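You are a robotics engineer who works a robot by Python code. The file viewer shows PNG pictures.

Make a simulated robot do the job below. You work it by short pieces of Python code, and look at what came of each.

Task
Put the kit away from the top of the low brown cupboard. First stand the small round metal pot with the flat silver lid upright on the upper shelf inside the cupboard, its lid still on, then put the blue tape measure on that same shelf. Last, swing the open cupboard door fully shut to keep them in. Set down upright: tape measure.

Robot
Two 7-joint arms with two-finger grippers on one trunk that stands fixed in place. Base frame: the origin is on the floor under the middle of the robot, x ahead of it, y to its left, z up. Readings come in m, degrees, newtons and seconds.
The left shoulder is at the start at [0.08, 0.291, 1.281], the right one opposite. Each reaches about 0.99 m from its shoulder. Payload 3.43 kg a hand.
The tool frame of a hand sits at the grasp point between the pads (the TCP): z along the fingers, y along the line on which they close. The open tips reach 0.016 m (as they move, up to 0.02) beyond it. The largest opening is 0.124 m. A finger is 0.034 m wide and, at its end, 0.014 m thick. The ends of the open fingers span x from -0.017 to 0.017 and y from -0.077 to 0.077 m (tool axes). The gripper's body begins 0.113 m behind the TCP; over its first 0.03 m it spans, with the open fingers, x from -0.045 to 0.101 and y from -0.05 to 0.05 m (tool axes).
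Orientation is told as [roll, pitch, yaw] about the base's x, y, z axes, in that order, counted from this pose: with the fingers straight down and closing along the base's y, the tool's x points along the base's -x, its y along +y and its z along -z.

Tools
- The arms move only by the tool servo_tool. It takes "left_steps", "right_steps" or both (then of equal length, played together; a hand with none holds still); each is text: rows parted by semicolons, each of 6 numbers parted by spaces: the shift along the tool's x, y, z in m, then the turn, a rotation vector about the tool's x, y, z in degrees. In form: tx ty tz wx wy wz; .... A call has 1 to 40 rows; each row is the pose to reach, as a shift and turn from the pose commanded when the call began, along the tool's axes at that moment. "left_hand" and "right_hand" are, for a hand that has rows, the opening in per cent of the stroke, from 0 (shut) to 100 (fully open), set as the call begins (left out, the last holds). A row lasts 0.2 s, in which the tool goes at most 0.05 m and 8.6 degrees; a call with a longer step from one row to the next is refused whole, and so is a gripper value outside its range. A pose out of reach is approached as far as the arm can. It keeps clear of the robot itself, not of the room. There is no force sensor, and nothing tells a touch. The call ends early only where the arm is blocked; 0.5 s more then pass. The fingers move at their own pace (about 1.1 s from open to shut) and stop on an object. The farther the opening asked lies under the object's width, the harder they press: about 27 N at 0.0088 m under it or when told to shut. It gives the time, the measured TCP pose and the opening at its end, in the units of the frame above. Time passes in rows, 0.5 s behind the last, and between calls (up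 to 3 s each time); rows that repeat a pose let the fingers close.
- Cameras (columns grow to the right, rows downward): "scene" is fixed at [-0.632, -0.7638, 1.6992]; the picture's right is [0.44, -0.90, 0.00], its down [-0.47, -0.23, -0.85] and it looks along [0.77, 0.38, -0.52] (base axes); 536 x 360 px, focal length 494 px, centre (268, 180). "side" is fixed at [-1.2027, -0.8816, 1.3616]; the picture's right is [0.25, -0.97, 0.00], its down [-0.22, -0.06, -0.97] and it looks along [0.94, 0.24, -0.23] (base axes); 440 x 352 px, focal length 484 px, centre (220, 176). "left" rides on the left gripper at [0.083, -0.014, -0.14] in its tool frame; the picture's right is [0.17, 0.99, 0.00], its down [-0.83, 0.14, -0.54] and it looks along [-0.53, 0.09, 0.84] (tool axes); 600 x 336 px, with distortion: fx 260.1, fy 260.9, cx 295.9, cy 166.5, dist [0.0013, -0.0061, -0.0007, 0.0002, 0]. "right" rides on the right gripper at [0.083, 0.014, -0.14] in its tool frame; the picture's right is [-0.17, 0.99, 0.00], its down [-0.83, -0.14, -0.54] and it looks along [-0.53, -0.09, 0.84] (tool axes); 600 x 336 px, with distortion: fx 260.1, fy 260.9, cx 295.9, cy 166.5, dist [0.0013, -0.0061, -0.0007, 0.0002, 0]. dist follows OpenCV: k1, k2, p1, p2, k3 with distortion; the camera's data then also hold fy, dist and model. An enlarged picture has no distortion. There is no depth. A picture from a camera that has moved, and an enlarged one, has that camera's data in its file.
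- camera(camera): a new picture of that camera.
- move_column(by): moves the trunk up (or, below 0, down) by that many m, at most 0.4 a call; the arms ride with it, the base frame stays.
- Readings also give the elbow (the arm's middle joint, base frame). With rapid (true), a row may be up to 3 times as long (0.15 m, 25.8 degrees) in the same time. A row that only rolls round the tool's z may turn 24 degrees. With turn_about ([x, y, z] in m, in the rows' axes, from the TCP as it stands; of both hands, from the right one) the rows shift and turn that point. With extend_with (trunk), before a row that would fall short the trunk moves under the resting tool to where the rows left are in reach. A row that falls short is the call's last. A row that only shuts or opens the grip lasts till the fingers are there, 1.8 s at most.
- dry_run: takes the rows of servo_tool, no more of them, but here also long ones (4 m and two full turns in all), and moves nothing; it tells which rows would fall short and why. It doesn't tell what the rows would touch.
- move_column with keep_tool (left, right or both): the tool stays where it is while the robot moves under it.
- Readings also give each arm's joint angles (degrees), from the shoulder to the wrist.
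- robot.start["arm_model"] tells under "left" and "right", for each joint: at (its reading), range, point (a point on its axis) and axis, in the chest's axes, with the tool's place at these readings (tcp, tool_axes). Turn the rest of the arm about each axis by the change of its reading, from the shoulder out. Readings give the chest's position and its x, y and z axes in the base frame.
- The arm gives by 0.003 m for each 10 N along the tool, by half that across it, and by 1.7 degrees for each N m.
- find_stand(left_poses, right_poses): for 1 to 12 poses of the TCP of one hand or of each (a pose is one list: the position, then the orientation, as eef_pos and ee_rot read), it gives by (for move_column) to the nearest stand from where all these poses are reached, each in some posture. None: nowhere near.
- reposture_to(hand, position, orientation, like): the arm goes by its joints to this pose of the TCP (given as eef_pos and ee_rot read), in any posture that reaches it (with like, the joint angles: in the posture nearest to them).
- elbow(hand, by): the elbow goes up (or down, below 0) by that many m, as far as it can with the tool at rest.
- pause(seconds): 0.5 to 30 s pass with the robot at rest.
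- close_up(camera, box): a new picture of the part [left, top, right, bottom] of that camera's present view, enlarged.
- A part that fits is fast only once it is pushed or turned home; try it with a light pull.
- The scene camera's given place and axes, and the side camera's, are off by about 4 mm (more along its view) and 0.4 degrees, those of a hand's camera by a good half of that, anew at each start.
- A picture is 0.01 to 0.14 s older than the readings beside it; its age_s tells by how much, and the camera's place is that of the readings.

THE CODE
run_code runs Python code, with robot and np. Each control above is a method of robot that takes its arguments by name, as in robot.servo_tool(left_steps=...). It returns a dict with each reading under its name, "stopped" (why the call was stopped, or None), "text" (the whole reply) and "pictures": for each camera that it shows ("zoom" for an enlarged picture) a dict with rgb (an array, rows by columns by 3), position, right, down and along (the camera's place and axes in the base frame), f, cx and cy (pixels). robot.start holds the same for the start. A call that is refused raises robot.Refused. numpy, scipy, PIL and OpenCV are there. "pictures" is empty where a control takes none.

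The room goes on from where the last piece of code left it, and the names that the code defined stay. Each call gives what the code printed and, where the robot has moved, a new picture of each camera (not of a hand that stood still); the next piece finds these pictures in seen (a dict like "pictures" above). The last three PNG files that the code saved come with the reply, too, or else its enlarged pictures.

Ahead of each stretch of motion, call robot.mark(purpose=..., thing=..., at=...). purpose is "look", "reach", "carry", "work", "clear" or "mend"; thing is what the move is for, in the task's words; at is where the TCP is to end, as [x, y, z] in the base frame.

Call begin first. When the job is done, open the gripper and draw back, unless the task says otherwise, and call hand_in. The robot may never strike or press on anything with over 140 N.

Request:
begin()

```text
The code runs in /workdir/runs/start0.
time_s: 0.0
left_eef_pos: [0.3526, -0.0269, 1.2856]
left_ee_rot: [0.0, 0.1, 0.0]
left_finger_gap: 0.124
left_joint angles: [168.5, 0.7, -84.5, 100.7, -83.6, 50.0, -164.6]
left_elbow: [0.3258, 0.2636, 1.5785]
right_eef_pos: [0.4141, -0.4329, 1.1968]
right_ee_rot: [0.1, 0.0, -0.1]
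right_finger_gap: 0.1239
right_joint angles: [19.1, 132.7, 25.6, 123.1, -72.7, 40.6, 143.1]
right_elbow: [0.1513, -0.5627, 1.5429]
trunk travel left (down, up): [-0.437, 0.154]
chest position: [0.0628, 0.0009, 1.2887]
chest axes: [[0.8788, 0.0, -0.4773], [0.0, 1.0, 0.0], [0.4773, 0.0, 0.8788]]
at 0 s; pictures: scene, right, left, side
```

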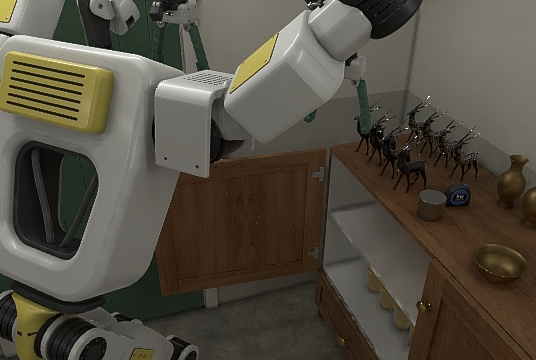

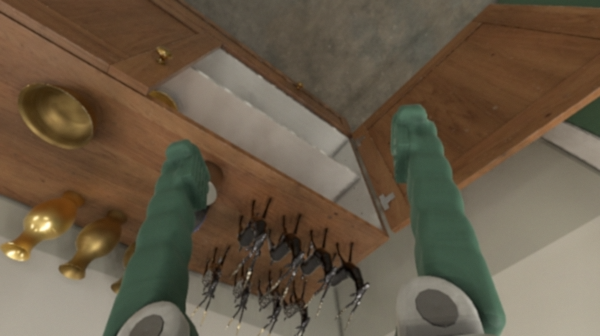

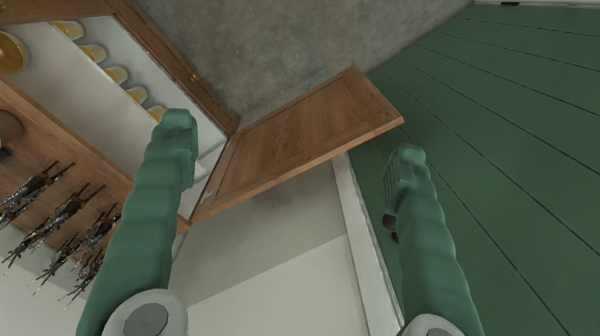

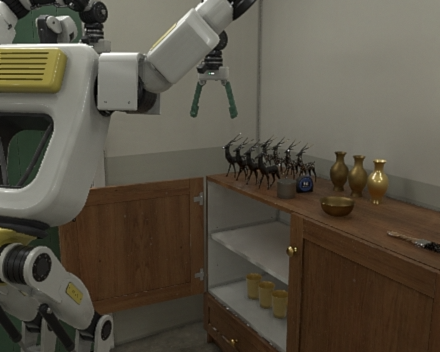

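```python
import numpy as np, json
from PIL import Image
print(robot.start.keys())
print(robot.start['arm_model'])
for k,v in robot.start['pictures'].items():
    print(k,{a:(b if a!='rgb' else b.shape) for a,b in v.items()})
z1=robot.close_up(camera='scene',box=[400,165,490,235])
z2=robot.close_up(camera='side',box=[260,160,335,215])
z3=robot.close_up(camera='scene',box=[300,130,536,360])
print({a:(b if a!='rgb' else b.shape) for a,b in z1['pictures']['zoom'].items()})
```

```text
dict_keys(['stopped', 'text', 'time_s', 'left_eef_pos', 'left_ee_rot', 'left_finger_gap', 'left_joint angles', 'left_elbow', 'right_eef_pos', 'right_ee_rot', 'right_finger_gap', 'right_joint angles', 'right_elbow', 'trunk travel left (down, up)', 'chest position', 'chest axes', 'pictures', 'arm_model'])
{'left': {'at': [168.47, 0.74, -84.49, 100.65, -83.65, 49.96, -164.56], 'range': [[-66.0, 170.0], [-23.0, 147.0], [-147.0, 147.0], [2.0, 144.0], [-84.0, 84.0], [-115.0, 115.0], [-172.0, 172.0]], 'point': [[0.02, 0.216, 0.0], [0.02, 0.291, 0.0], [0.0431, 0.2925, 0.1131], [0.094, 0.264, 0.378], [0.0649, -0.0111, 0.3679], [0.1416, -0.0275, 0.3508], [0.1678, -0.0275, 0.3025]], 'axis': [[0.0, -1.0, 0.0], [-0.9798, 0.0, 0.1999], [-0.1999, -0.0129, -0.9797], [0.9755, -0.096, -0.1978], [-0.1796, 0.1713, -0.9687], [0.234, 0.9639, 0.1271], [-0.4772, 0.0, 0.8788]], 'slides': [False, False, False, False, False, False, False], 'tcp': [0.2585, -0.0275, 0.1355], 'tool_axes': [[-0.8788, 0.0001, -0.4772], [0.0001, 1.0, 0.0], [0.4772, 0.0, -0.8788]]}, 'right': {'at': [19.14, 132.68, 25.61, 123.11, -72.66, 40.61, 143.13], 'range': [[-66.0, 170.0], [-23.0, 147.0], [-147.0, 147.0], [2.0, 144.0], [-84.0, 84.0], [-115.0, 115.0], [-172.0, 172.0]], 'point': [[0.02, -0.2161, 0.0], [0.02, -0.291, 0.0], [-0.0057, -0.3758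, 0.0739], [-0.0415, -0.5645, 0.2656], [0.1712, -0.4012, 0.3343], [0.237, -0.4326, 0.3007], [0.2633, -0.4326, 0.2524]], 'axis': [[0.0, -1.0, 0.0], [-0.9447, 0.0, -0.3279], [-0.2222, -0.7352, 0.6404], [-0.6258, 0.6112, 0.4846], [0.2223, -0.4557, 0.8619], [0.5272, 0.7998, 0.2869], [0.4779, 0.0001, -0.8784]], 'slides': [False, False, False, False, False, False, False], 'tcp': [0.3541, -0.4325, 0.0855], 'tool_axes': [[-0.8784, 0.0002, -0.4779], [0.0001, 1.0, 0.0002], [0.4779, 0.0001, -0.8784]]}}
scene {'position': array([-0.632 , -0.7638,  1.6992]), 'right': array([ 0.4415, -0.8973,  0.    ]), 'down': array([-0.4668, -0.2297, -0.854 ]), 'along': array([ 0.7663,  0.377 , -0.5202]), 'f': 494.5, 'cx': 268.0, 'cy': 180.0, 'age_s': 0.033, 'rgb': (360, 536, 3)}
right {'position': array([ 0.3313, -0.419 ,  1.3354]), 'right': array([1.670e-01, 9.859e-01, 5.000e-04]), 'down': array([ 0.83  , -0.1408,  0.5397]), 'along': array([ 0.5323, -0.0897, -0.8418]), 'f': 260.1, 'cx': 295.9, 'cy': 166.5, 'fy': 260.9, 'dist': array([ 0.0013, -0.0061, -0.0007,  0.0002,  0.    ]), 'model': 'radial', 'age_s': 0.028, 'rgb': (336, 600, 3)}
left {'position': array([ 0.2705, -0.0403,  1.4251]), 'right': array([-1.662e-01,  9.861e-01, -9.000e-04]), 'down': array([0.8304, 0.1405, 0.5393]), 'along': array([ 0.5319,  0.0889, -0.8422]), 'f': 260.1, 'cx': 295.9, 'cy': 166.5, 'fy': 260.9, 'dist': array([ 0.0013, -0.0061, -0.0007,  0.0002,  0.    ]), 'model': 'radial', 'age_s': 0.047, 'rgb': (336, 600, 3)}
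side {'position': array([-1.2027, -0.8816,  1.3616]), 'right': array([ 0.2514, -0.9679,  0.    ]), 'down': array([-0.2198, -0.0571, -0.9739]), 'along': array([ 0.9426,  0.2448, -0.2271]), 'f': 483.6, 'cx': 220.0, 'cy': 176.0, 'age_s': 0.021, 'rgb': (352, 440, 3)}
{'position': array([-0.632 , -0.7638,  1.6992]), 'right': array([ 0.4415, -0.8973,  0.    ]), 'down': array([-0.4668, -0.2297, -0.854 ]), 'along': array([ 0.7663,  0.377 , -0.5202]), 'f': 2543.4, 'cx': -642.3, 'cy': 77.1, 'age_s': 0.033, 'rgb': (360, 536, 3)}
at 0 s; pictures: 002_zoom.png, 003_zoom.png, 004_zoom.png
```

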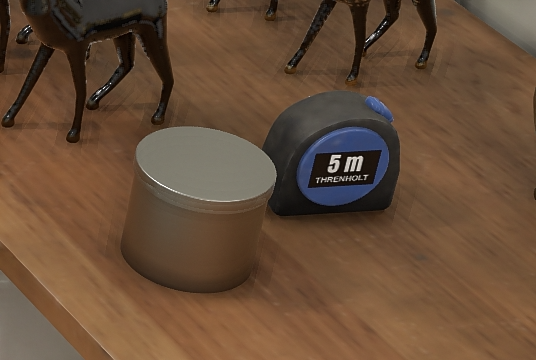

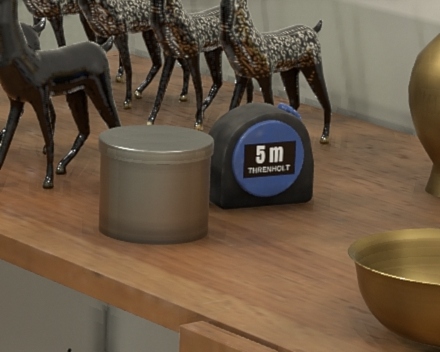

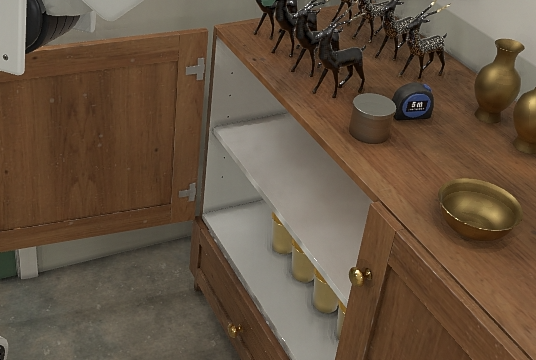

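```python
import cv2
from scipy.spatial.transform import Rotation as Rot
def ray(p,u,v):
    if 'dist' in p and p.get('dist') is not None:
        K=np.array([[p['f'],0,p['cx']],[0,p.get('fy',p['f']),p['cy']],[0,0,1.]])
        xy=cv2.undistortPoints(np.array([[[u,v]]],float),K,np.array(p['dist'],float))[0,0]
    else:
        xy=((u-p['cx'])/p['f'],(v-p['cy'])/p.get('fy',p['f']))
    d=np.array(p['along'])+xy[0]*np.array(p['right'])+xy[1]*np.array(p['down'])
    return np.array(p['position']),d/np.linalg.norm(d)
def proj(p,X):
    X=np.atleast_2d(X)-np.array(p['position'])
    x=X@p['right'];y=X@p['down'];z=X@p['along']
    x=x/z;y=y/z
    if p.get('dist') is not None:
        k1,k2,p1,p2,k3=p['dist'];r2=x*x+y*y
        s=1+k1*r2+k2*r2**2+k3*r2**3
        x,y=x*s+2*p1*x*y+p2*(r2+2*x*x), y*s+p1*(r2+2*y*y)+2*p2*x*y
    return np.stack([p['cx']+p['f']*x,p['cy']+p.get('fy',p['f'])*y],1)
def tri(*obs):
    A=np.zeros((3,3));b=np.zeros(3);rs=[]
    for p,u,v in obs:
        o,d=ray(p,u,v);M=np.eye(3)-np.outer(d,d);A+=M;b+=M@o;rs.append((o,M))
    X=np.linalg.solve(A,b)
    return X,[round(float(np.linalg.norm(M@(X-o))),4) for o,M in rs]
def onz(p,u,v,z):
    o,d=ray(p,u,v);return o+d*(z-o[2])/d[2]
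def onplane(p,u,v,P,n):
    o,d=ray(p,u,v);return o+d*((np.array(P)-o)@n)/(d@n)
def zoom(cam,box):
    return robot.close_up(camera=cam,box=box)['pictures']['zoom']
def save(p,name,s=1):
    im=Image.fromarray(p['rgb'].astype(np.uint8))
    if s!=1: im=im.resize((int(im.width*s),int(im.height*s)),Image.LANCZOS)
    im.save(name)
np.set_printoptions(precision=4,suppress=True)
S0=robot.start['pictures']
zs1=z1['pictures']['zoom'];zd1=z2['pictures']['zoom'];zs2=z3['pictures']['zoom']
zd2=zoom('side',[185,160,335,340])
zr=zoom('right',[130,20,430,260])
zl=zoom('left',[0,0,420,250])
save(zd2,'a.png',2);save(zr,'b.png',2);save(zl,'c.png',2)
```

```text
at 0 s; pictures: a.png, b.png, c.png
```

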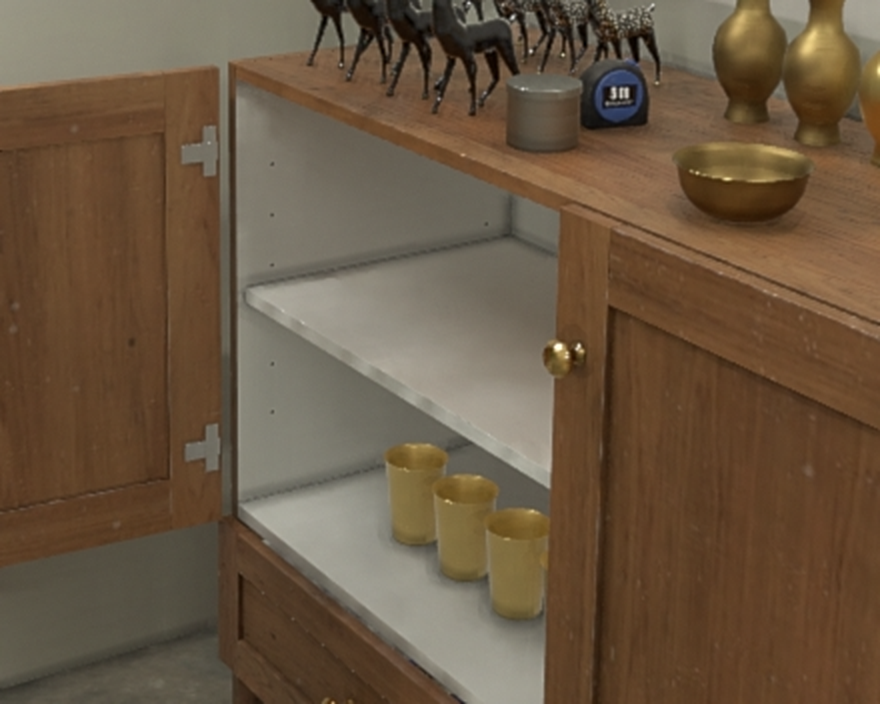

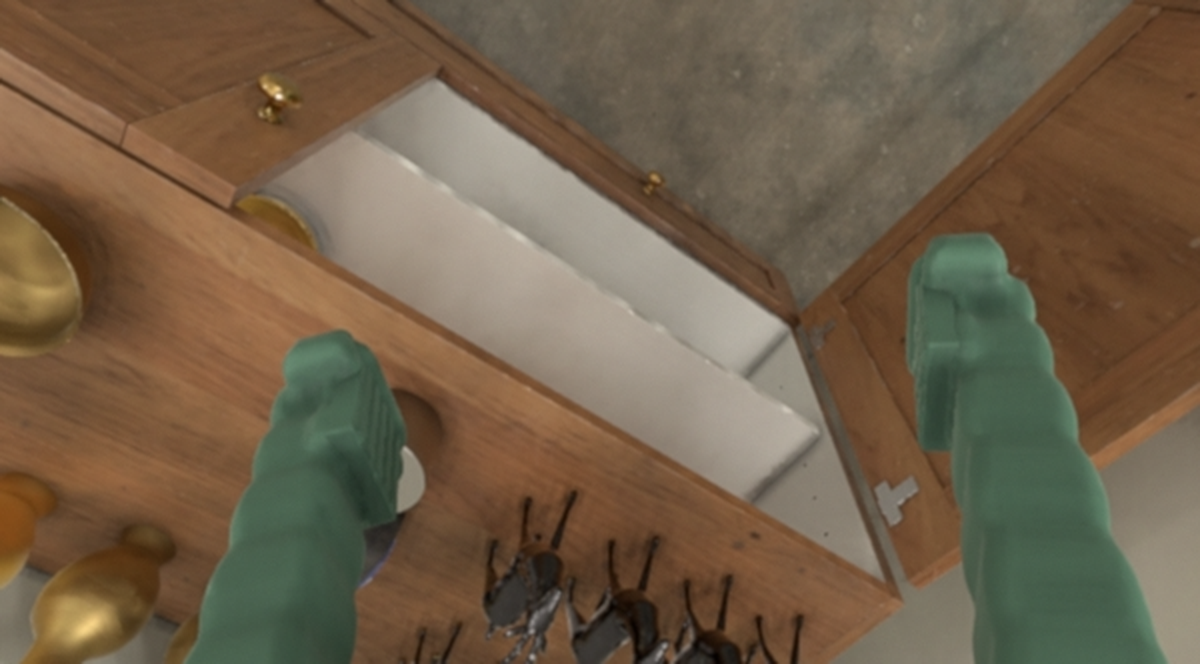

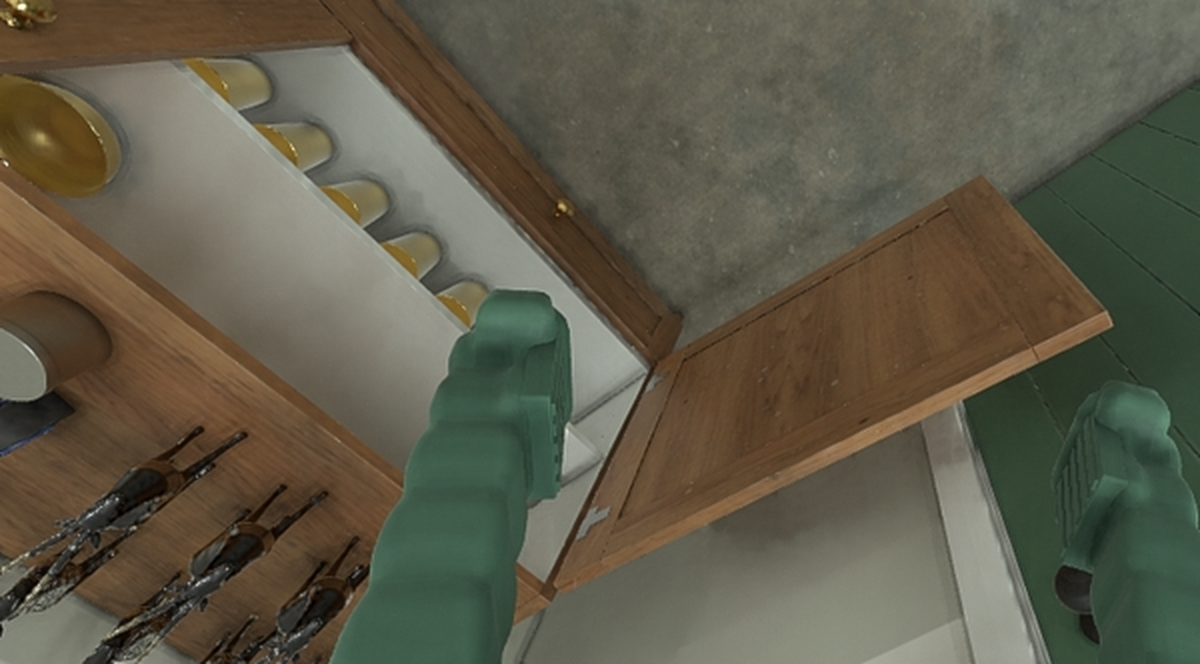

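```python
h=lambda p,u,v:(p,(u+.5)/2-.5,(v+.5)/2-.5)
pts={}
pts['topFL']=tri(h(zd2,231,63),h(zr,901,600),h(zl,553,598),(zs2,215,26))
pts['closedTL']=tri(h(zd2,561,207),h(zr,235,186),(zs2,371,204))
pts['shelfFL']=tri(h(zd2,246,289),h(zr,819,431),(zs2,213,129),h(zl,601,455))
pts['knob']=tri(h(zd2,558,358),h(zr,280,90),(zs2,356,276))
pts['drawerknob']=tri(h(zl,562,207),h(zr,655,180),(zs2,232,330))
pts['hinge_up']=tri(h(zd2,209,151),h(zr,888,503),(zs2,200,69),h(zl,587,523))
pts['doorTopHinge']=tri(h(zd2,218,68),h(zr,912,583),(zs2,207,29))
pts['botFL']=tri(h(zd2,240,504),h(zr,789,325),(zs2,203,215),h(zl,648,368))
pts['doorFreeBot']=tri(h(zl,981,177),(S0['scene'],163,296))
pts['potlid']=tri((zs1,205,163),(zd1,156,138))
pts['tapelabel']=tri((zs1,345,167),(zd1,270,158))
for k,v in pts.items():print(k,v)
zs3=zoom('scene',[130,130,350,310]);zd3=zoom('side',[40,160,220,330])
save(zs3,'a.png',2);save(zd3,'b.png',2)
```

```text
topFL (array([ 0.9028, -0.2644,  0.8544]), [0.0064, 0.0047, 0.0047, 0.0122])
closedTL (array([ 0.4232, -0.7102,  0.8575]), [0.0065, 0.0044, 0.0082])
shelfFL (array([ 0.8892, -0.2854,  0.5781]), [0.0071, 0.0026, 0.0112, 0.0044])
knob (array([ 0.3829, -0.7155,  0.7317]), [0.008, 0.0042, 0.0096])
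drawerknob (array([ 0.6385, -0.451 ,  0.2088]), [0.0016, 0.0033, 0.0018])
hinge_up (array([ 0.8634, -0.2499,  0.7574]), [0.0067, 0.0033, 0.0104, 0.0014])
doorTopHinge (array([ 0.8839, -0.254 ,  0.8538]), [0.0075, 0.0062, 0.0118])
botFL (array([ 0.8805, -0.2778,  0.2993]), [0.0085, 0.0046, 0.0122, 0.0032])
doorFreeBot (array([0.4538, 0.2278, 0.3091]), [0.0008, 0.0008])
potlid (array([ 0.6644, -0.6657,  0.9068]), [0.0035, 0.0035])
tapelabel (array([ 0.7437, -0.7365,  0.8779]), [0.0034, 0.0034])
at 0 s; pictures: a.png, b.png
```

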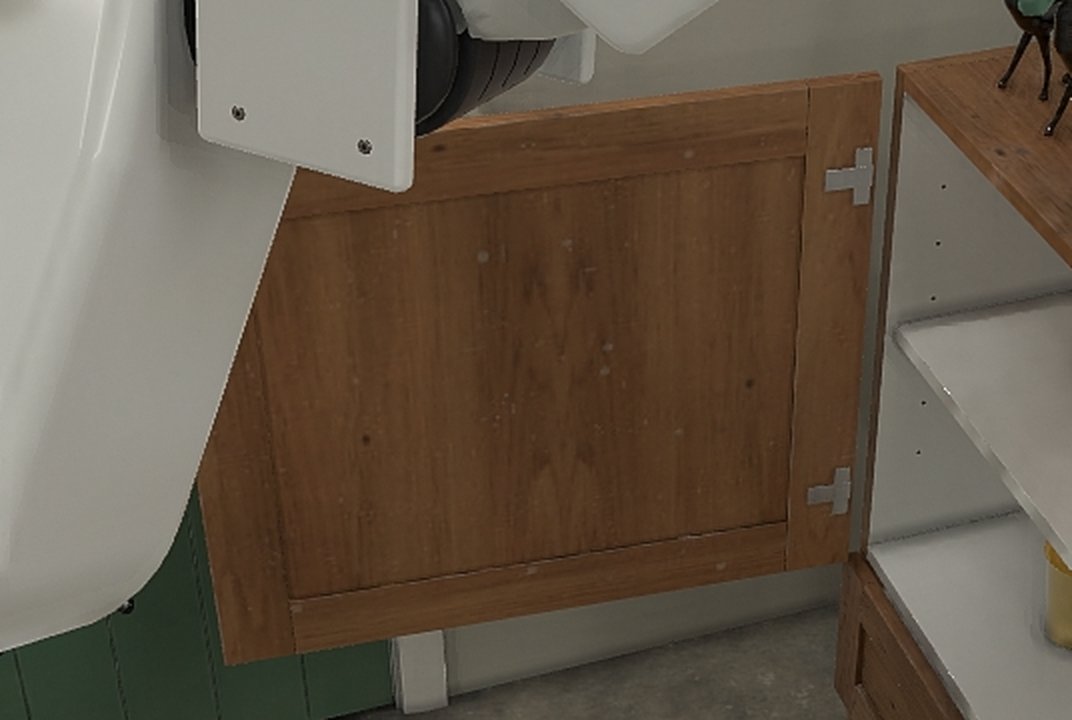

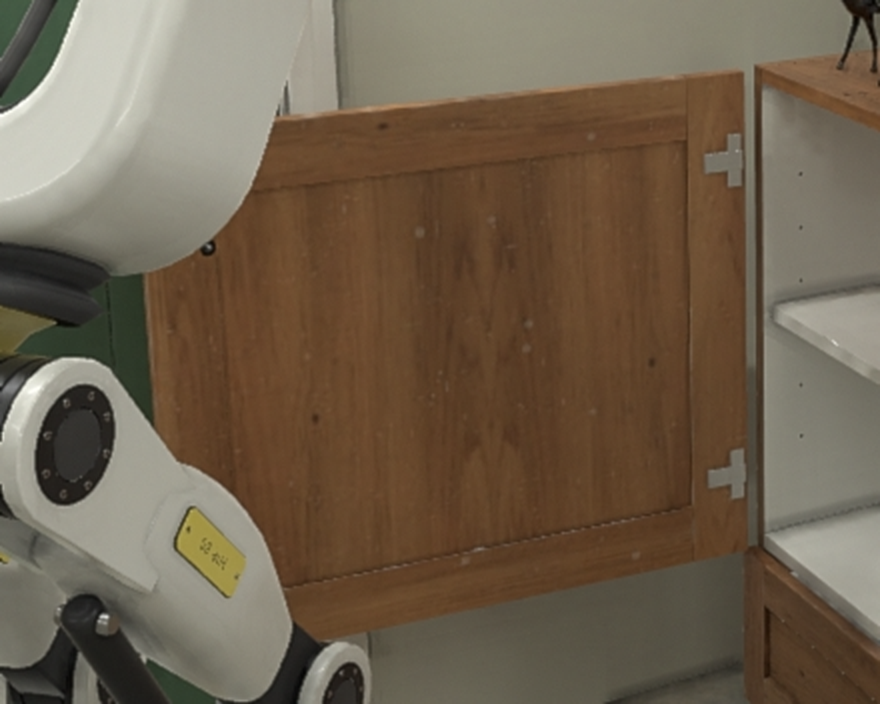

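```python
def zoom_at(cam,X,scale=6):
    p=robot.camera(camera=cam)['pictures'][cam]
    H,W=p['rgb'].shape[:2]
    u,v=proj(p,X)[0]
    w=W/scale/2;hh=H/scale/2
    u=min(max(u,w),W-w);v=min(max(v,hh),H-hh)
    return zoom(cam,[int(round(u-w)),int(round(v-hh)),int(round(u+w)),int(round(v+hh))])
def tile(ps,name,cols=2,w=600,hh=360):
    rows=(len(ps)+cols-1)//cols
    im=Image.new('RGB',(cols*w,rows*hh))
    for i,p in enumerate(ps):
        im.paste(Image.fromarray(p['rgb'].astype(np.uint8)),((i%cols)*w,(i//cols)*hh))
    im.save(name)
cams=['scene','side','right','left']
ZA=[zoom_at(c,pts['topFL'][0]+[-0.01,0,-0.03]) for c in cams]
ZB=[zoom_at(c,pts['closedTL'][0]+[-0.02,0,-0.06]) for c in cams]
ZC=[zoom_at(c,pts['botFL'][0]+[0,0,0.03]) for c in cams]
tile(ZA,'a.png');tile(ZB,'b.png');tile(ZC,'c.png')
```

```text
at 0 s; pictures: a.png, b.png, c.png
```

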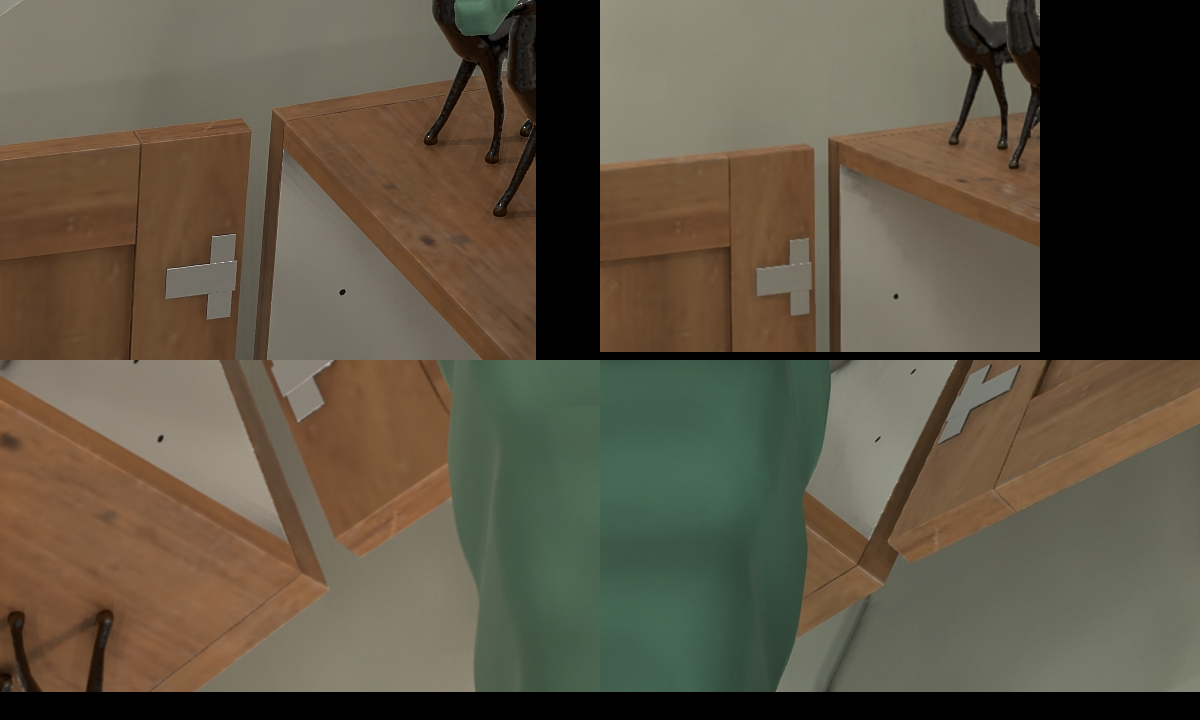

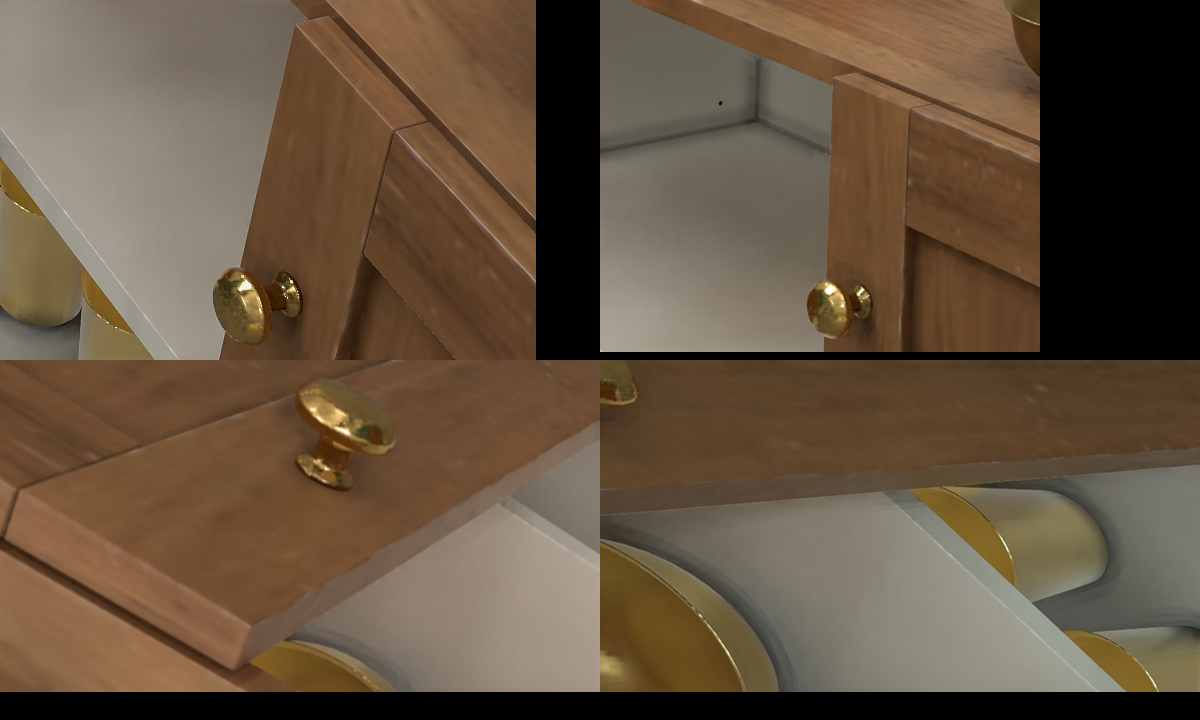

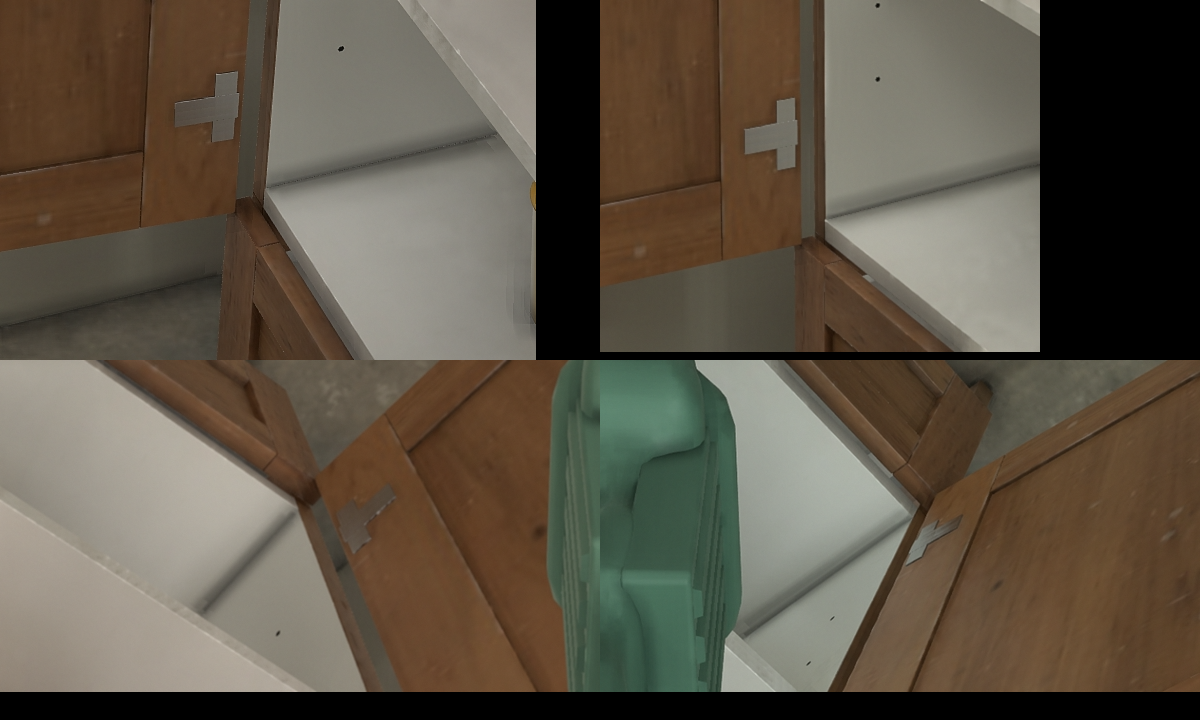

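```python
from scipy.optimize import least_squares
def T(Z,*uv):
    out=[]
    for i,q in enumerate(uv):
        if q is None: continue
        out.append((cams[i],Z[i],q[0]-600*(i%2),q[1]-360*(i//2)))
    return out
OBS={
'topFL':T(ZA,(273,111),(829,140),(329,589),(885,584)),
'topFLin':T(ZA,(286,122),None,(304,573),(859,564)),
'under':T(ZA,(284,149),(840,165),(290,545),(868,540)),
'hole1':T(ZA,(342,292),(896,297),(160,439),(878,439)),
'dTin':T(ZA,(251,131),(814,150),(335,539),(888,541)),
'dTout':T(ZA,(243,119),(808,145),(359,558),(909,563)),
'dTseam':T(ZA,(141,144),(730,158),None,(995,489)),
'cF':T(ZB,(296,26),(834,78),(250,626),None),
'cB':T(ZB,(329,17),(857,73),(235,670),None),
'csF':T(ZB,(395,130),(910,109),(18,491),None),
'csB':T(ZB,(429,122),(928,104),(5,539),None),
'bot':T(ZC,(266,190),(826,220),None,(912,514)),
'hole5':T(ZC,(341,48),(878,79),(278,633),(832,619)),
'dBseam':T(ZC,(140,227),(722,260),(386,416),(1002,457)),
'drs':T(ZC,(257,247),(826,265),(276,455),(906,462)),
'dFreeBot':[('left',zl,981/2-.25,177/2-.25),('scene',zs3,226/2-.25,665/2-.25)],
}
names=list(OBS)
def adj(p,c):
    q=dict(p);M=np.stack([p['right'],p['down'],p['along']],1)
    M2=M@Rot.from_rotvec(c[3:]).as_matrix()
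    q['position']=np.array(p['position'])+M@c[:3]
    q['right'],q['down'],q['along']=M2.T
    return q
X0=np.array([tri(*[o[1:] for o in OBS[n]])[0] for n in names])
sig={'scene':[.004,.004,.008]+[np.radians(.4)]*3,'side':[.004,.004,.008]+[np.radians(.4)]*3,'right':[.0025,.0025,.004]+[np.radians(.25)]*3,'left':[.0025,.0025,.004]+[np.radians(.25)]*3}
def res(x):
    C={c:x[6*i:6*i+6] for i,c in enumerate(cams)};X=dict(zip(names,x[24:].reshape(-1,3)))
    r=[]
    for n in names:
        for c,p,u,v in OBS[n]:
            r+=list((proj(adj(p,C[c]),X[n])[0]-[u,v])/1.5)
    for c in cams:r+=list(C[c]/sig[c])
    for a,b in [('topFL','topFLin'),('dTin','dTout'),('dTin','dTseam'),('dTin','cF'),('cF','cB'),('cF','csF'),('cF','csB'),('dBseam','dFreeBot')]:r.append((X[a][2]-X[b][2])/.0005)
    for a,b in [('hole1','hole5'),('dTseam','dBseam'),('under','topFLin')]:r+=list((X[a][:2]-X[b][:2])/.0005)
    return np.array(r)
sol=least_squares(res,np.r_[np.zeros(24),X0.ravel()],x_scale=0.01)
CAL={c:sol.x[6*i:6*i+6] for i,c in enumerate(cams)};X=dict(zip(names,sol.x[24:].reshape(-1,3)))
print('rms',np.sqrt(np.mean(sol.fun**2)),np.abs(sol.fun).max())
for c in cams:print(c,CAL[c][:3],np.degrees(CAL[c][3:]))
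for n in names:print(n,X[n])
```

```text
rms 0.47381394837611535 2.1501622552767685
scene [-0.0013  0.0017 -0.0028] [-0.2825 -0.0484 -0.1167]
side [-0.001   0.0009  0.003 ] [ 0.2271 -0.18   -0.0137]
right [-0.      0.0017 -0.0006] [ 0.0934  0.0833 -0.1164]
left [-0.0003 -0.0007 -0.0003] [-0.016   0.0487  0.1655]
topFL [ 0.8973 -0.2607  0.8595]
topFLin [ 0.885  -0.2729  0.8596]
under [ 0.885  -0.2733  0.8427]
hole1 [ 0.9185 -0.3084  0.7314]
dTin [ 0.8676 -0.2581  0.8582]
dTout [ 0.8812 -0.248   0.8582]
dTseam [ 0.824  -0.2045  0.8581]
cF [ 0.4216 -0.7075  0.8583]
cB [ 0.4338 -0.7189  0.8582]
csF [ 0.3733 -0.7562  0.8585]
csB [ 0.3851 -0.7672  0.8585]
bot [ 0.8807 -0.2741  0.3011]
hole5 [ 0.9185 -0.3082  0.4124]
dBseam [ 0.8241 -0.2045  0.2857]
drs [ 0.8454 -0.2836  0.2805]
dFreeBot [0.4552 0.237  0.2857]
at 0 s; pictures: none, as the robot has not moved
```

```python
O=np.array([X['topFL'][0],X['topFL'][1],0.]);ZT=0.8595
uu=np.r_[(X['csB']-X['topFL'])[:2],0];uu/=np.linalg.norm(uu)
print(np.degrees(np.arctan2(uu[1],uu[0])))
a=np.radians(-135.2);uu=np.array([np.cos(a),np.sin(a),0]);nn=np.array([-uu[1],uu[0],0]);ez=np.array([0,0,1.])
print(uu,nn)
def C2B(u,n,z):return O+u*uu+n*nn+z*ez
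def B2C(P):P=np.array(P)-O;return np.stack([P@uu,P@nn,P@ez],-1)
for n in names:print(n,B2C(X[n]))
ZP=[adj(zoom_at(c,[0.70,-0.70,0.89]),CAL[c]) for c in cams]
ZS=[adj(zoom_at(c,pts['shelfFL'][0]),CAL[c]) for c in cams]
tile(ZP,'a.png');tile(ZS,'b.png')
```

```text
-135.32450736736698
[-0.7096 -0.7046  0.    ] [ 0.7046 -0.7096  0.    ]
topFL [0.     0.     0.8595]
topFLin [ 0.0173 -0.      0.8596]
under [0.0177 0.0002 0.8427]
hole1 [0.0185 0.0487 0.7314]
dTin [ 0.0193 -0.0228  0.8582]
dTout [ 0.0025 -0.0204  0.8582]
dTseam [ 0.0124 -0.0915  0.8581]
cF [ 0.6524 -0.0183  0.8583]
cB [ 0.6518 -0.0015  0.8582]
csF [ 0.721  -0.0177  0.8585]
csB [ 0.7204 -0.0016  0.8585]
bot [ 0.0213 -0.0022  0.3011]
hole5 [0.0185 0.0486 0.4124]
dBseam [ 0.0124 -0.0915  0.2857]
drs [ 0.053  -0.0203  0.2805]
dFreeBot [-0.037  -0.6647  0.2857]
at 0 s; pictures: a.png, b.png
```

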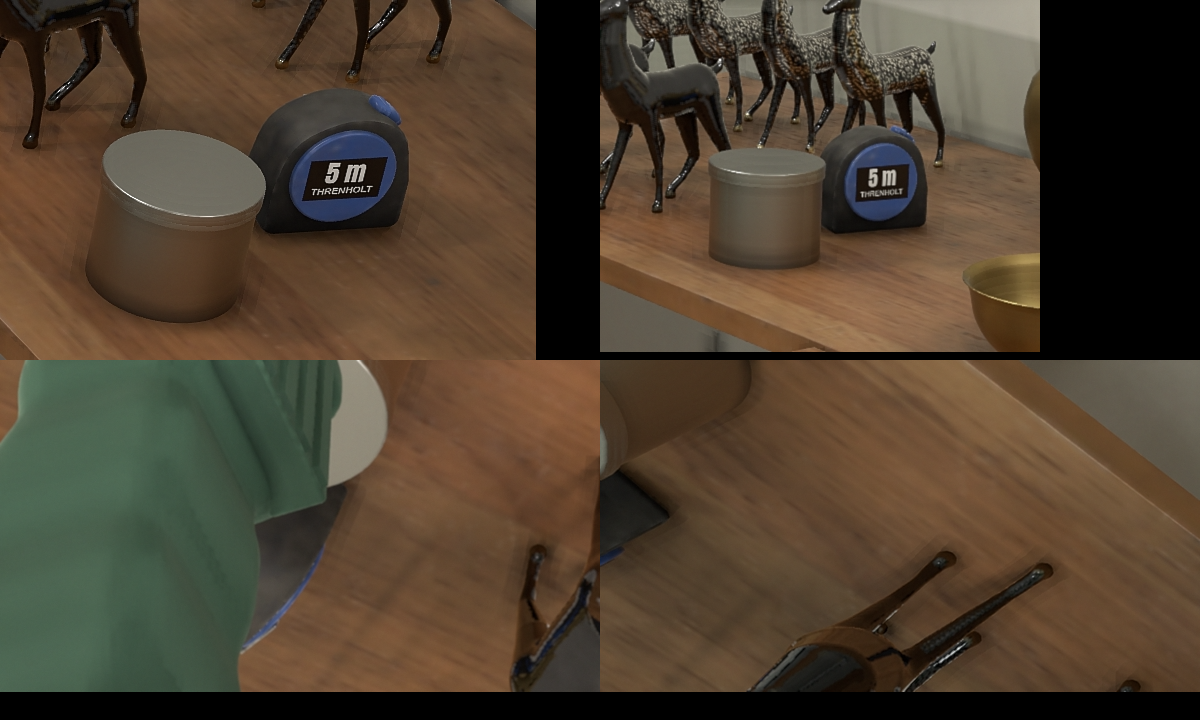

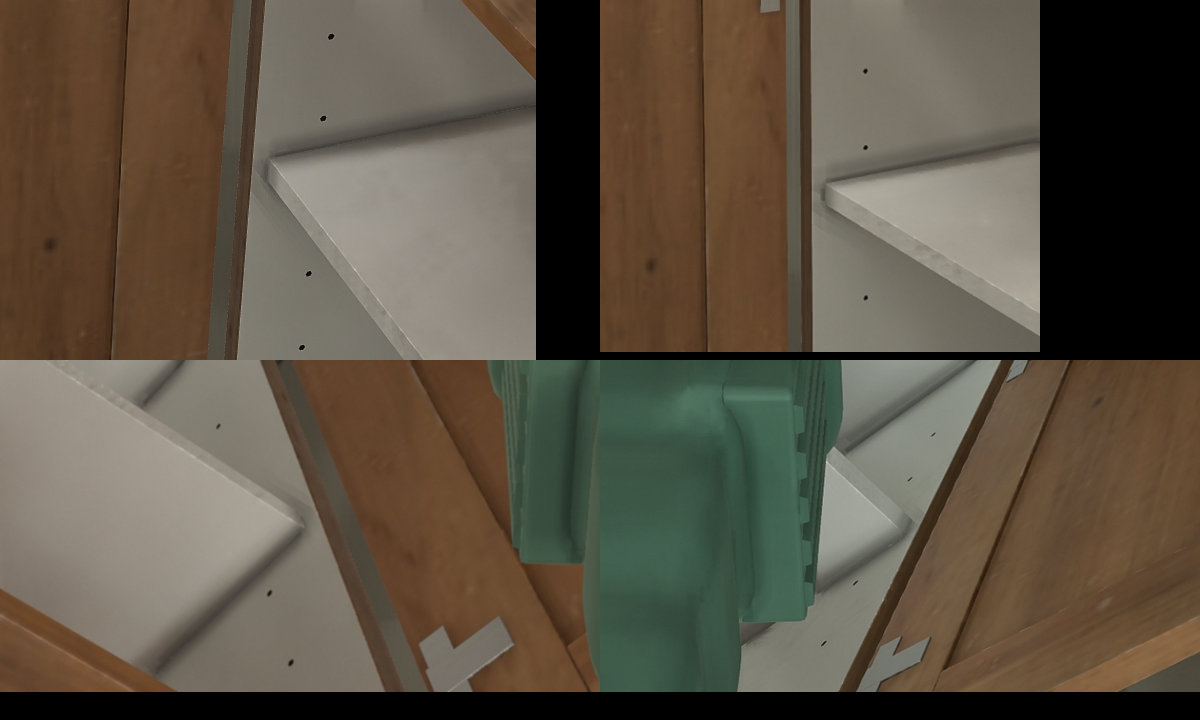

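```python
def TT(Z,*uv):return [o[1:] for o in T(Z,*uv)]
P,e=tri(*TT(ZS,(270,159),(826,183),(303,528),(904,532)));print('shelf',B2C(P),e)
print('shelf edge',B2C(onz(ZS[0],420,358,P[2])),B2C(onz(ZS[1],438,324,P[2])),B2C(onz(ZB[2],497,504-360,P[2])),B2C(onz(ZB[3],885-600,492-360,P[2])))
P,e=tri(*TT(ZP,(184,173),(767,160),None,None));print('lid',B2C(P),e)
# pot bottom rim and lid rim
def circfit(pts):
    pts=np.array(pts)[:,:2];A=np.c_[2*pts,np.ones(len(pts))];s=np.linalg.lstsq(A,(pts**2).sum(1),rcond=None)[0]
    return s[:2],np.sqrt(s[2]+s[:2]@s[:2])
print('bottom',circfit([B2C(onz(ZP[0],u,v,ZT)) for u,v in [(86,270),(100,295),(130,313),(175,321),(215,316),(238,300)]]))
for z in (0.915,0.92,0.925):
    print(z,circfit([B2C(onz(ZP[0],u,v,z)) for u,v in [(103,161),(120,138),(160,130),(215,139),(255,165),(266,186),(250,208),(207,216),(150,205),(115,184)]]), B2C(onz(ZP[1],167,160,z)))
print('tape bottom',[B2C(onz(ZP[0],u,v,ZT)) for u,v in [(268,233),(398,224),(258,222)]],[B2C(onz(ZP[1],u-600,v,ZT)) for u,v in [(833,232),(924,226)]],B2C(onz(ZP[3],70,515-360,ZT)))
P,e=tri(*TT(ZP,(346,178),(882,183),None,None));print('label',B2C(P),e)
P,e=tri(*TT(ZP,(384,107),(901,131),None,None));print('button',B2C(P),e)
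print('deer feet',[B2C(onz(ZP[0],u,v,ZT)) for u,v in [(30,147),(52,109),(128,126),(282,67),(352,78),(433,61)]])
zl2=adj(zoom('left',[0,0,100,56*3]),CAL['left']);save(zl2,'a.png',2)
zs4=adj(zoom('scene',[350,85,536,230]),CAL['scene']);save(zs4,'b.png',2)
zd4=adj(zoom('side',[205,115,395,230]),CAL['side']);save(zd4,'c.png',2)
```

```text
shelf [0.0212 0.0106 0.5816] [0.0003, 0.0003, 0.0006, 0.0012]
shelf edge [0.2371 0.0099 0.5816] [ 0.3479 -0.0013  0.5816] [0.6591 0.0123 0.5816] [0.6596 0.0143 0.5816]
lid [0.4856 0.0902 0.9261] [0.0003, 0.0003]
bottom (array([0.4789, 0.0951]), np.float64(0.03625050942132421))
0.915 (array([0.4709, 0.1021]), np.float64(0.03752073707732638)) [0.4487 0.1195 0.915 ]
0.92 (array([0.4771, 0.0968]), np.float64(0.03728149305308313)) [0.4653 0.1065 0.92  ]
0.925 (array([0.4833, 0.0915]), np.float64(0.03704224902883641)) [0.4819 0.0934 0.925 ]
tape bottom [array([0.4627, 0.1681, 0.8595]), array([0.4766, 0.2349, 0.8595]), array([0.4529, 0.1692, 0.8595])] [array([0.4533, 0.1738, 0.8595]), array([0.4719, 0.2373, 0.8595])] [0.4395 0.1749 0.8595]
label [0.4771 0.1945 0.8961] [0.0001, 0.0001]
button [0.4676 0.2168 0.9272] [0.0004, 0.0004]
deer feet [array([0.3564, 0.098 , 0.8595]), array([0.3277, 0.1293, 0.8595]), array([0.355 , 0.1582, 0.8595]), array([0.33  , 0.2722, 0.8595]), array([0.3517, 0.3012, 0.8595]), array([0.3508, 0.3546, 0.8595])]
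at 0 s; pictures: a.png, b.png, c.png
```

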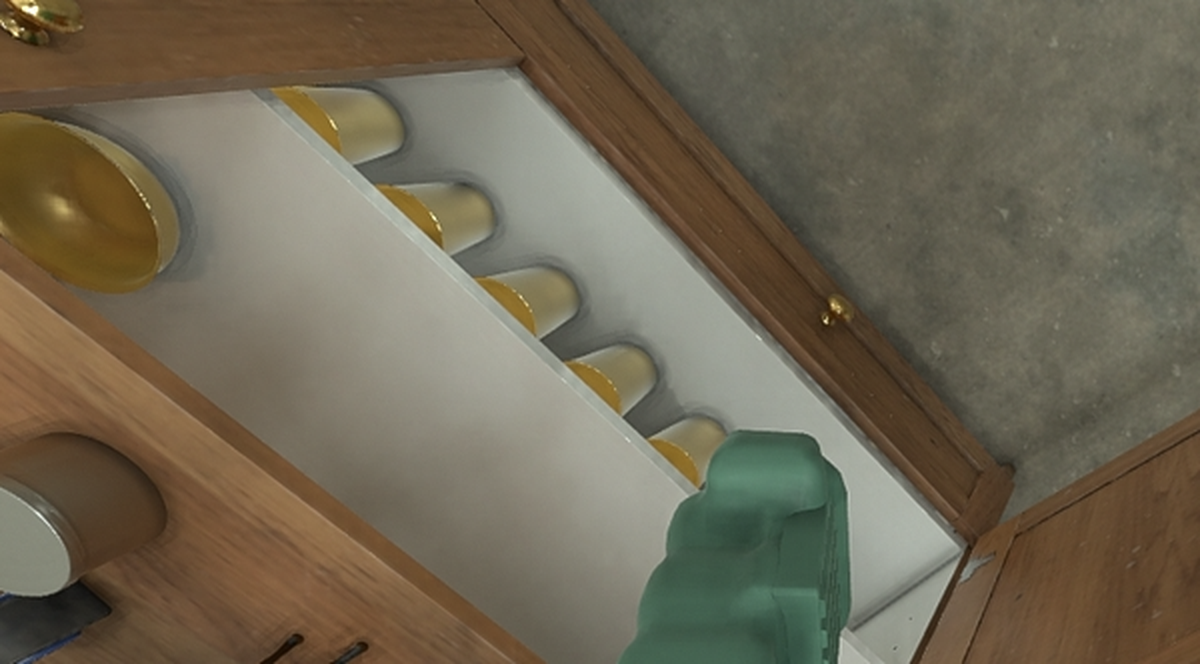

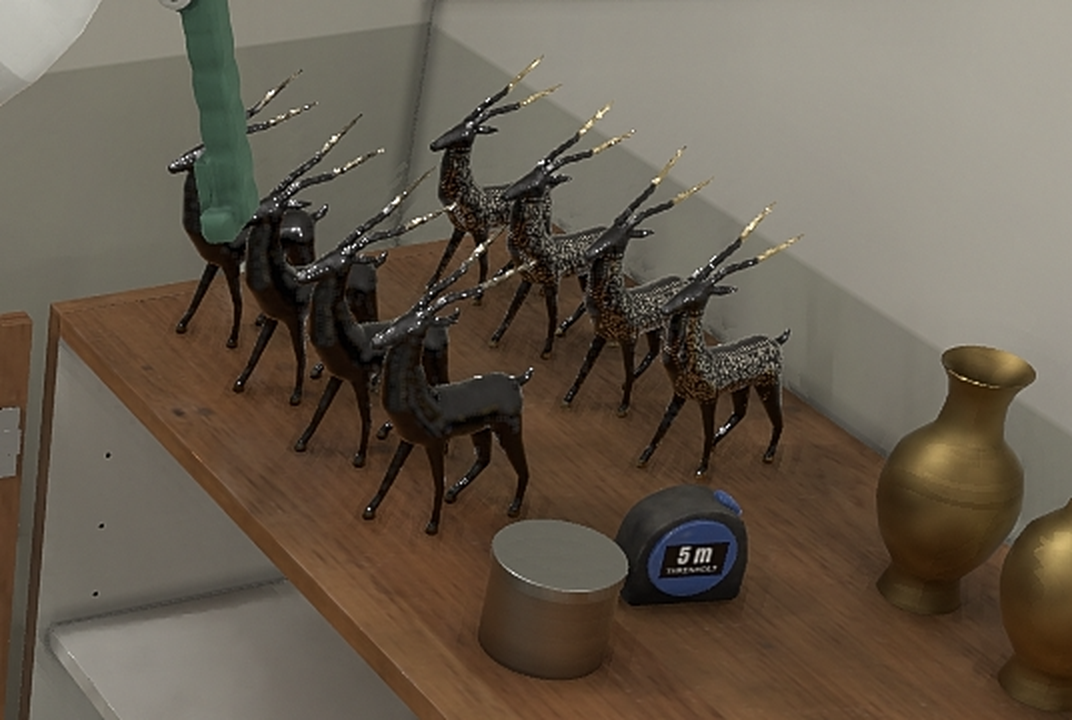

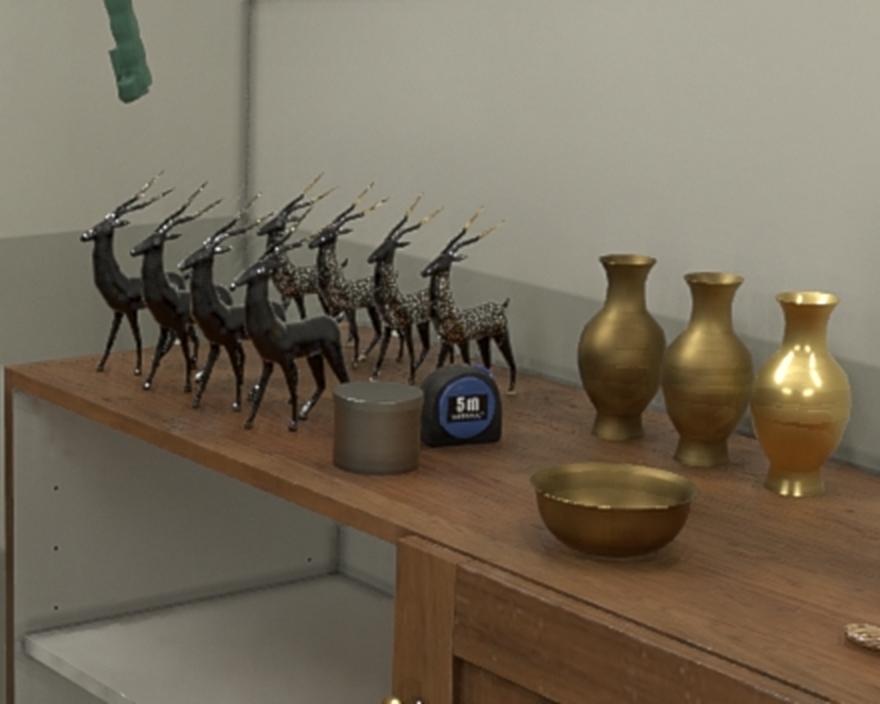

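```python
ZSH=0.5816
print('bowl rim',[B2C(onz(zl2,u/2,v/2,ZSH+0.05)) for u,v in [(120,292),(163,250),(130,175),(30,115)]])
print('top bowl',B2C(tri((adj(S0['scene'],CAL['scene']),499,258),(adj(S0['side'],CAL['side']),337,200))[0]))
print('deer nose',B2C(tri(h(zs4,373,342),h(zd4,232,286))[0]),'antler',B2C(tri(h(zs4,534,262),h(zd4,312,232))[0]))
AM=robot.start['arm_model']
def fk(side,q,chest):
    m=AM[side];cp,cR=chest
    R=np.eye(3);t=np.zeros(3);P=[]
    for i in range(7):
        p=np.array(m['point'][i]);a=np.array(m['axis'][i]);a=a/np.linalg.norm(a)
        P.append(R@p+t)
        Ri=Rot.from_rotvec(a*np.radians(q[i]-m['at'][i])).as_matrix()
        t=R@(p-Ri@p)+t;R=R@Ri
    tcp=R@np.array(m['tcp'])+t;Rt=R@np.array(m['tool_axes']).T
    return cp+cR@tcp,cR@Rt,np.array([cp+cR@p for p in P])
def chest_of(r):return np.array(r['chest position']),np.array(r['chest axes']).T
R0=np.diag([-1.,1,-1])
def rpy2R(e):return Rot.from_euler('xyz',e,degrees=True).as_matrix()@R0
def R2rpy(R):return Rot.from_matrix(R@R0.T).as_euler('xyz',degrees=True)
st=robot.start
for s in ('left','right'):
    p,R,P=fk(s,st[s+'_joint angles'],chest_of(st));print(p,R2rpy(R),P[3],P[1])
YN=np.degrees(np.arctan2(nn[1],nn[0]));print(YN)
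for tilt in (45,50,55):
  poses=[list(C2B(.482,.092,ZT+.032))+[0,-tilt,YN],list(C2B(.31,.11,ZSH+.032))+[0,-tilt,YN],list(C2B(.462,.2,ZT+.04))+[0,-tilt,YN-13],list(C2B(.44,.11,ZSH+.04))+[0,-tilt,YN],list(C2B(.44,-.11,ZSH+.06))+[0,-tilt,YN]]
  print(tilt,robot.find_stand(right_poses=[[float(x) for x in p] for p in poses])['text'])
print(robot.find_stand(left_poses=[[float(x) for x in list(C2B(.3,-.04,.82))+[0,-65,YN]]])['text'])
print(robot.find_stand(left_poses=[[float(x) for x in list(C2B(.4,-.04,.82))+[0,-70,YN-10]]])['text'])
```

```text
bowl rim [array([0.6266, 0.189 , 0.6316]), array([0.6225, 0.1314, 0.6316]), array([0.6606, 0.0981, 0.6316]), array([0.7185, 0.1145, 0.6316])]
top bowl [0.7484 0.1013 0.9117]
deer nose [0.3349 0.0462 0.9944] antler [0.3401 0.1369 1.0361]
[ 0.3542 -0.0267  1.2841] [ 0.0535  0.0176 -0.1337] [0.3257 0.2646 1.5761] [0.0804 0.2919 1.2792]
[ 0.4147 -0.4318  1.1946] [-0.0414  0.0103 -0.0177] [ 0.1533 -0.5635  1.542 ] [ 0.0804 -0.2901  1.2792]
-45.19999999999998
45 by: -0.3
50 by: -0.3
55 by: -0.3
by: None
by: None
at 0 s; pictures: scene, side
```

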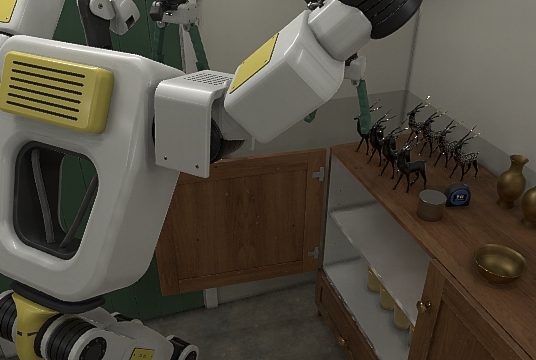

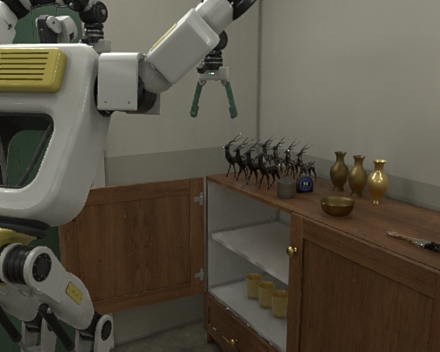

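```python
F=lambda p:[float(x) for x in p]
def fs(u,n,z,tilt,dy=0,flip=False):
    R=rpy2R([0,-tilt,YN+dy])
    if flip:R=R@np.diag([-1,-1,1.])
    return robot.find_stand(right_poses=[F(list(C2B(u,n,z))+list(R2rpy(R)))])['text']
for flip in (False,True):
  print('flip',flip)
  print('pot',fs(.482,.092,ZT+.032,50,0,flip),'tape',fs(.462,.2,ZT+.04,50,-13,flip))
  for u in (.25,.3,.35,.4,.45,.5):
    print(u,[fs(u,n,ZSH+.032,50,0,flip) for n in (-.1,.08,.11,.14)])
print('door',[fs(-.08,-r,.81,t,70) for r in (.35,.45,.55) for t in (0,30)])
```

```text
flip False
pot by: 0.0 tape by: -0.1
0.25 ['by: -0.1', 'by: -0.3', 'by: -0.3', 'by: -0.3']
0.3 ['by: -0.1', 'by: -0.2', 'by: -0.3', 'by: -0.3']
0.35 ['by: -0.1', 'by: -0.2', 'by: -0.2', 'by: -0.3']
0.4 ['by: -0.1', 'by: -0.2', 'by: -0.2', 'by: -0.3']
0.45 ['by: 0.0', 'by: -0.2', 'by: -0.2', 'by: -0.2']
0.5 ['by: 0.0', 'by: -0.2', 'by: -0.2', 'by: -0.2']
flip True
pot by: 0.0 tape by: -0.1
0.25 ['by: -0.1', 'by: -0.3', 'by: -0.3', 'by: -0.3']
0.3 ['by: -0.1', 'by: -0.2', 'by: -0.3', 'by: -0.3']
0.35 ['by: -0.1', 'by: -0.2', 'by: -0.2', 'by: -0.3']
0.4 ['by: -0.1', 'by: -0.2', 'by: -0.2', 'by: -0.3']
0.45 ['by: 0.0', 'by: -0.2', 'by: -0.2', 'by: -0.2']
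0.5 ['by: 0.0', 'by: -0.2', 'by: -0.2', 'by: -0.2']
door ['by: None', 'by: -0.1', 'by: None', 'by: -0.1', 'by: None', 'by: 0.0']
at 0 s; pictures: scene, side
```

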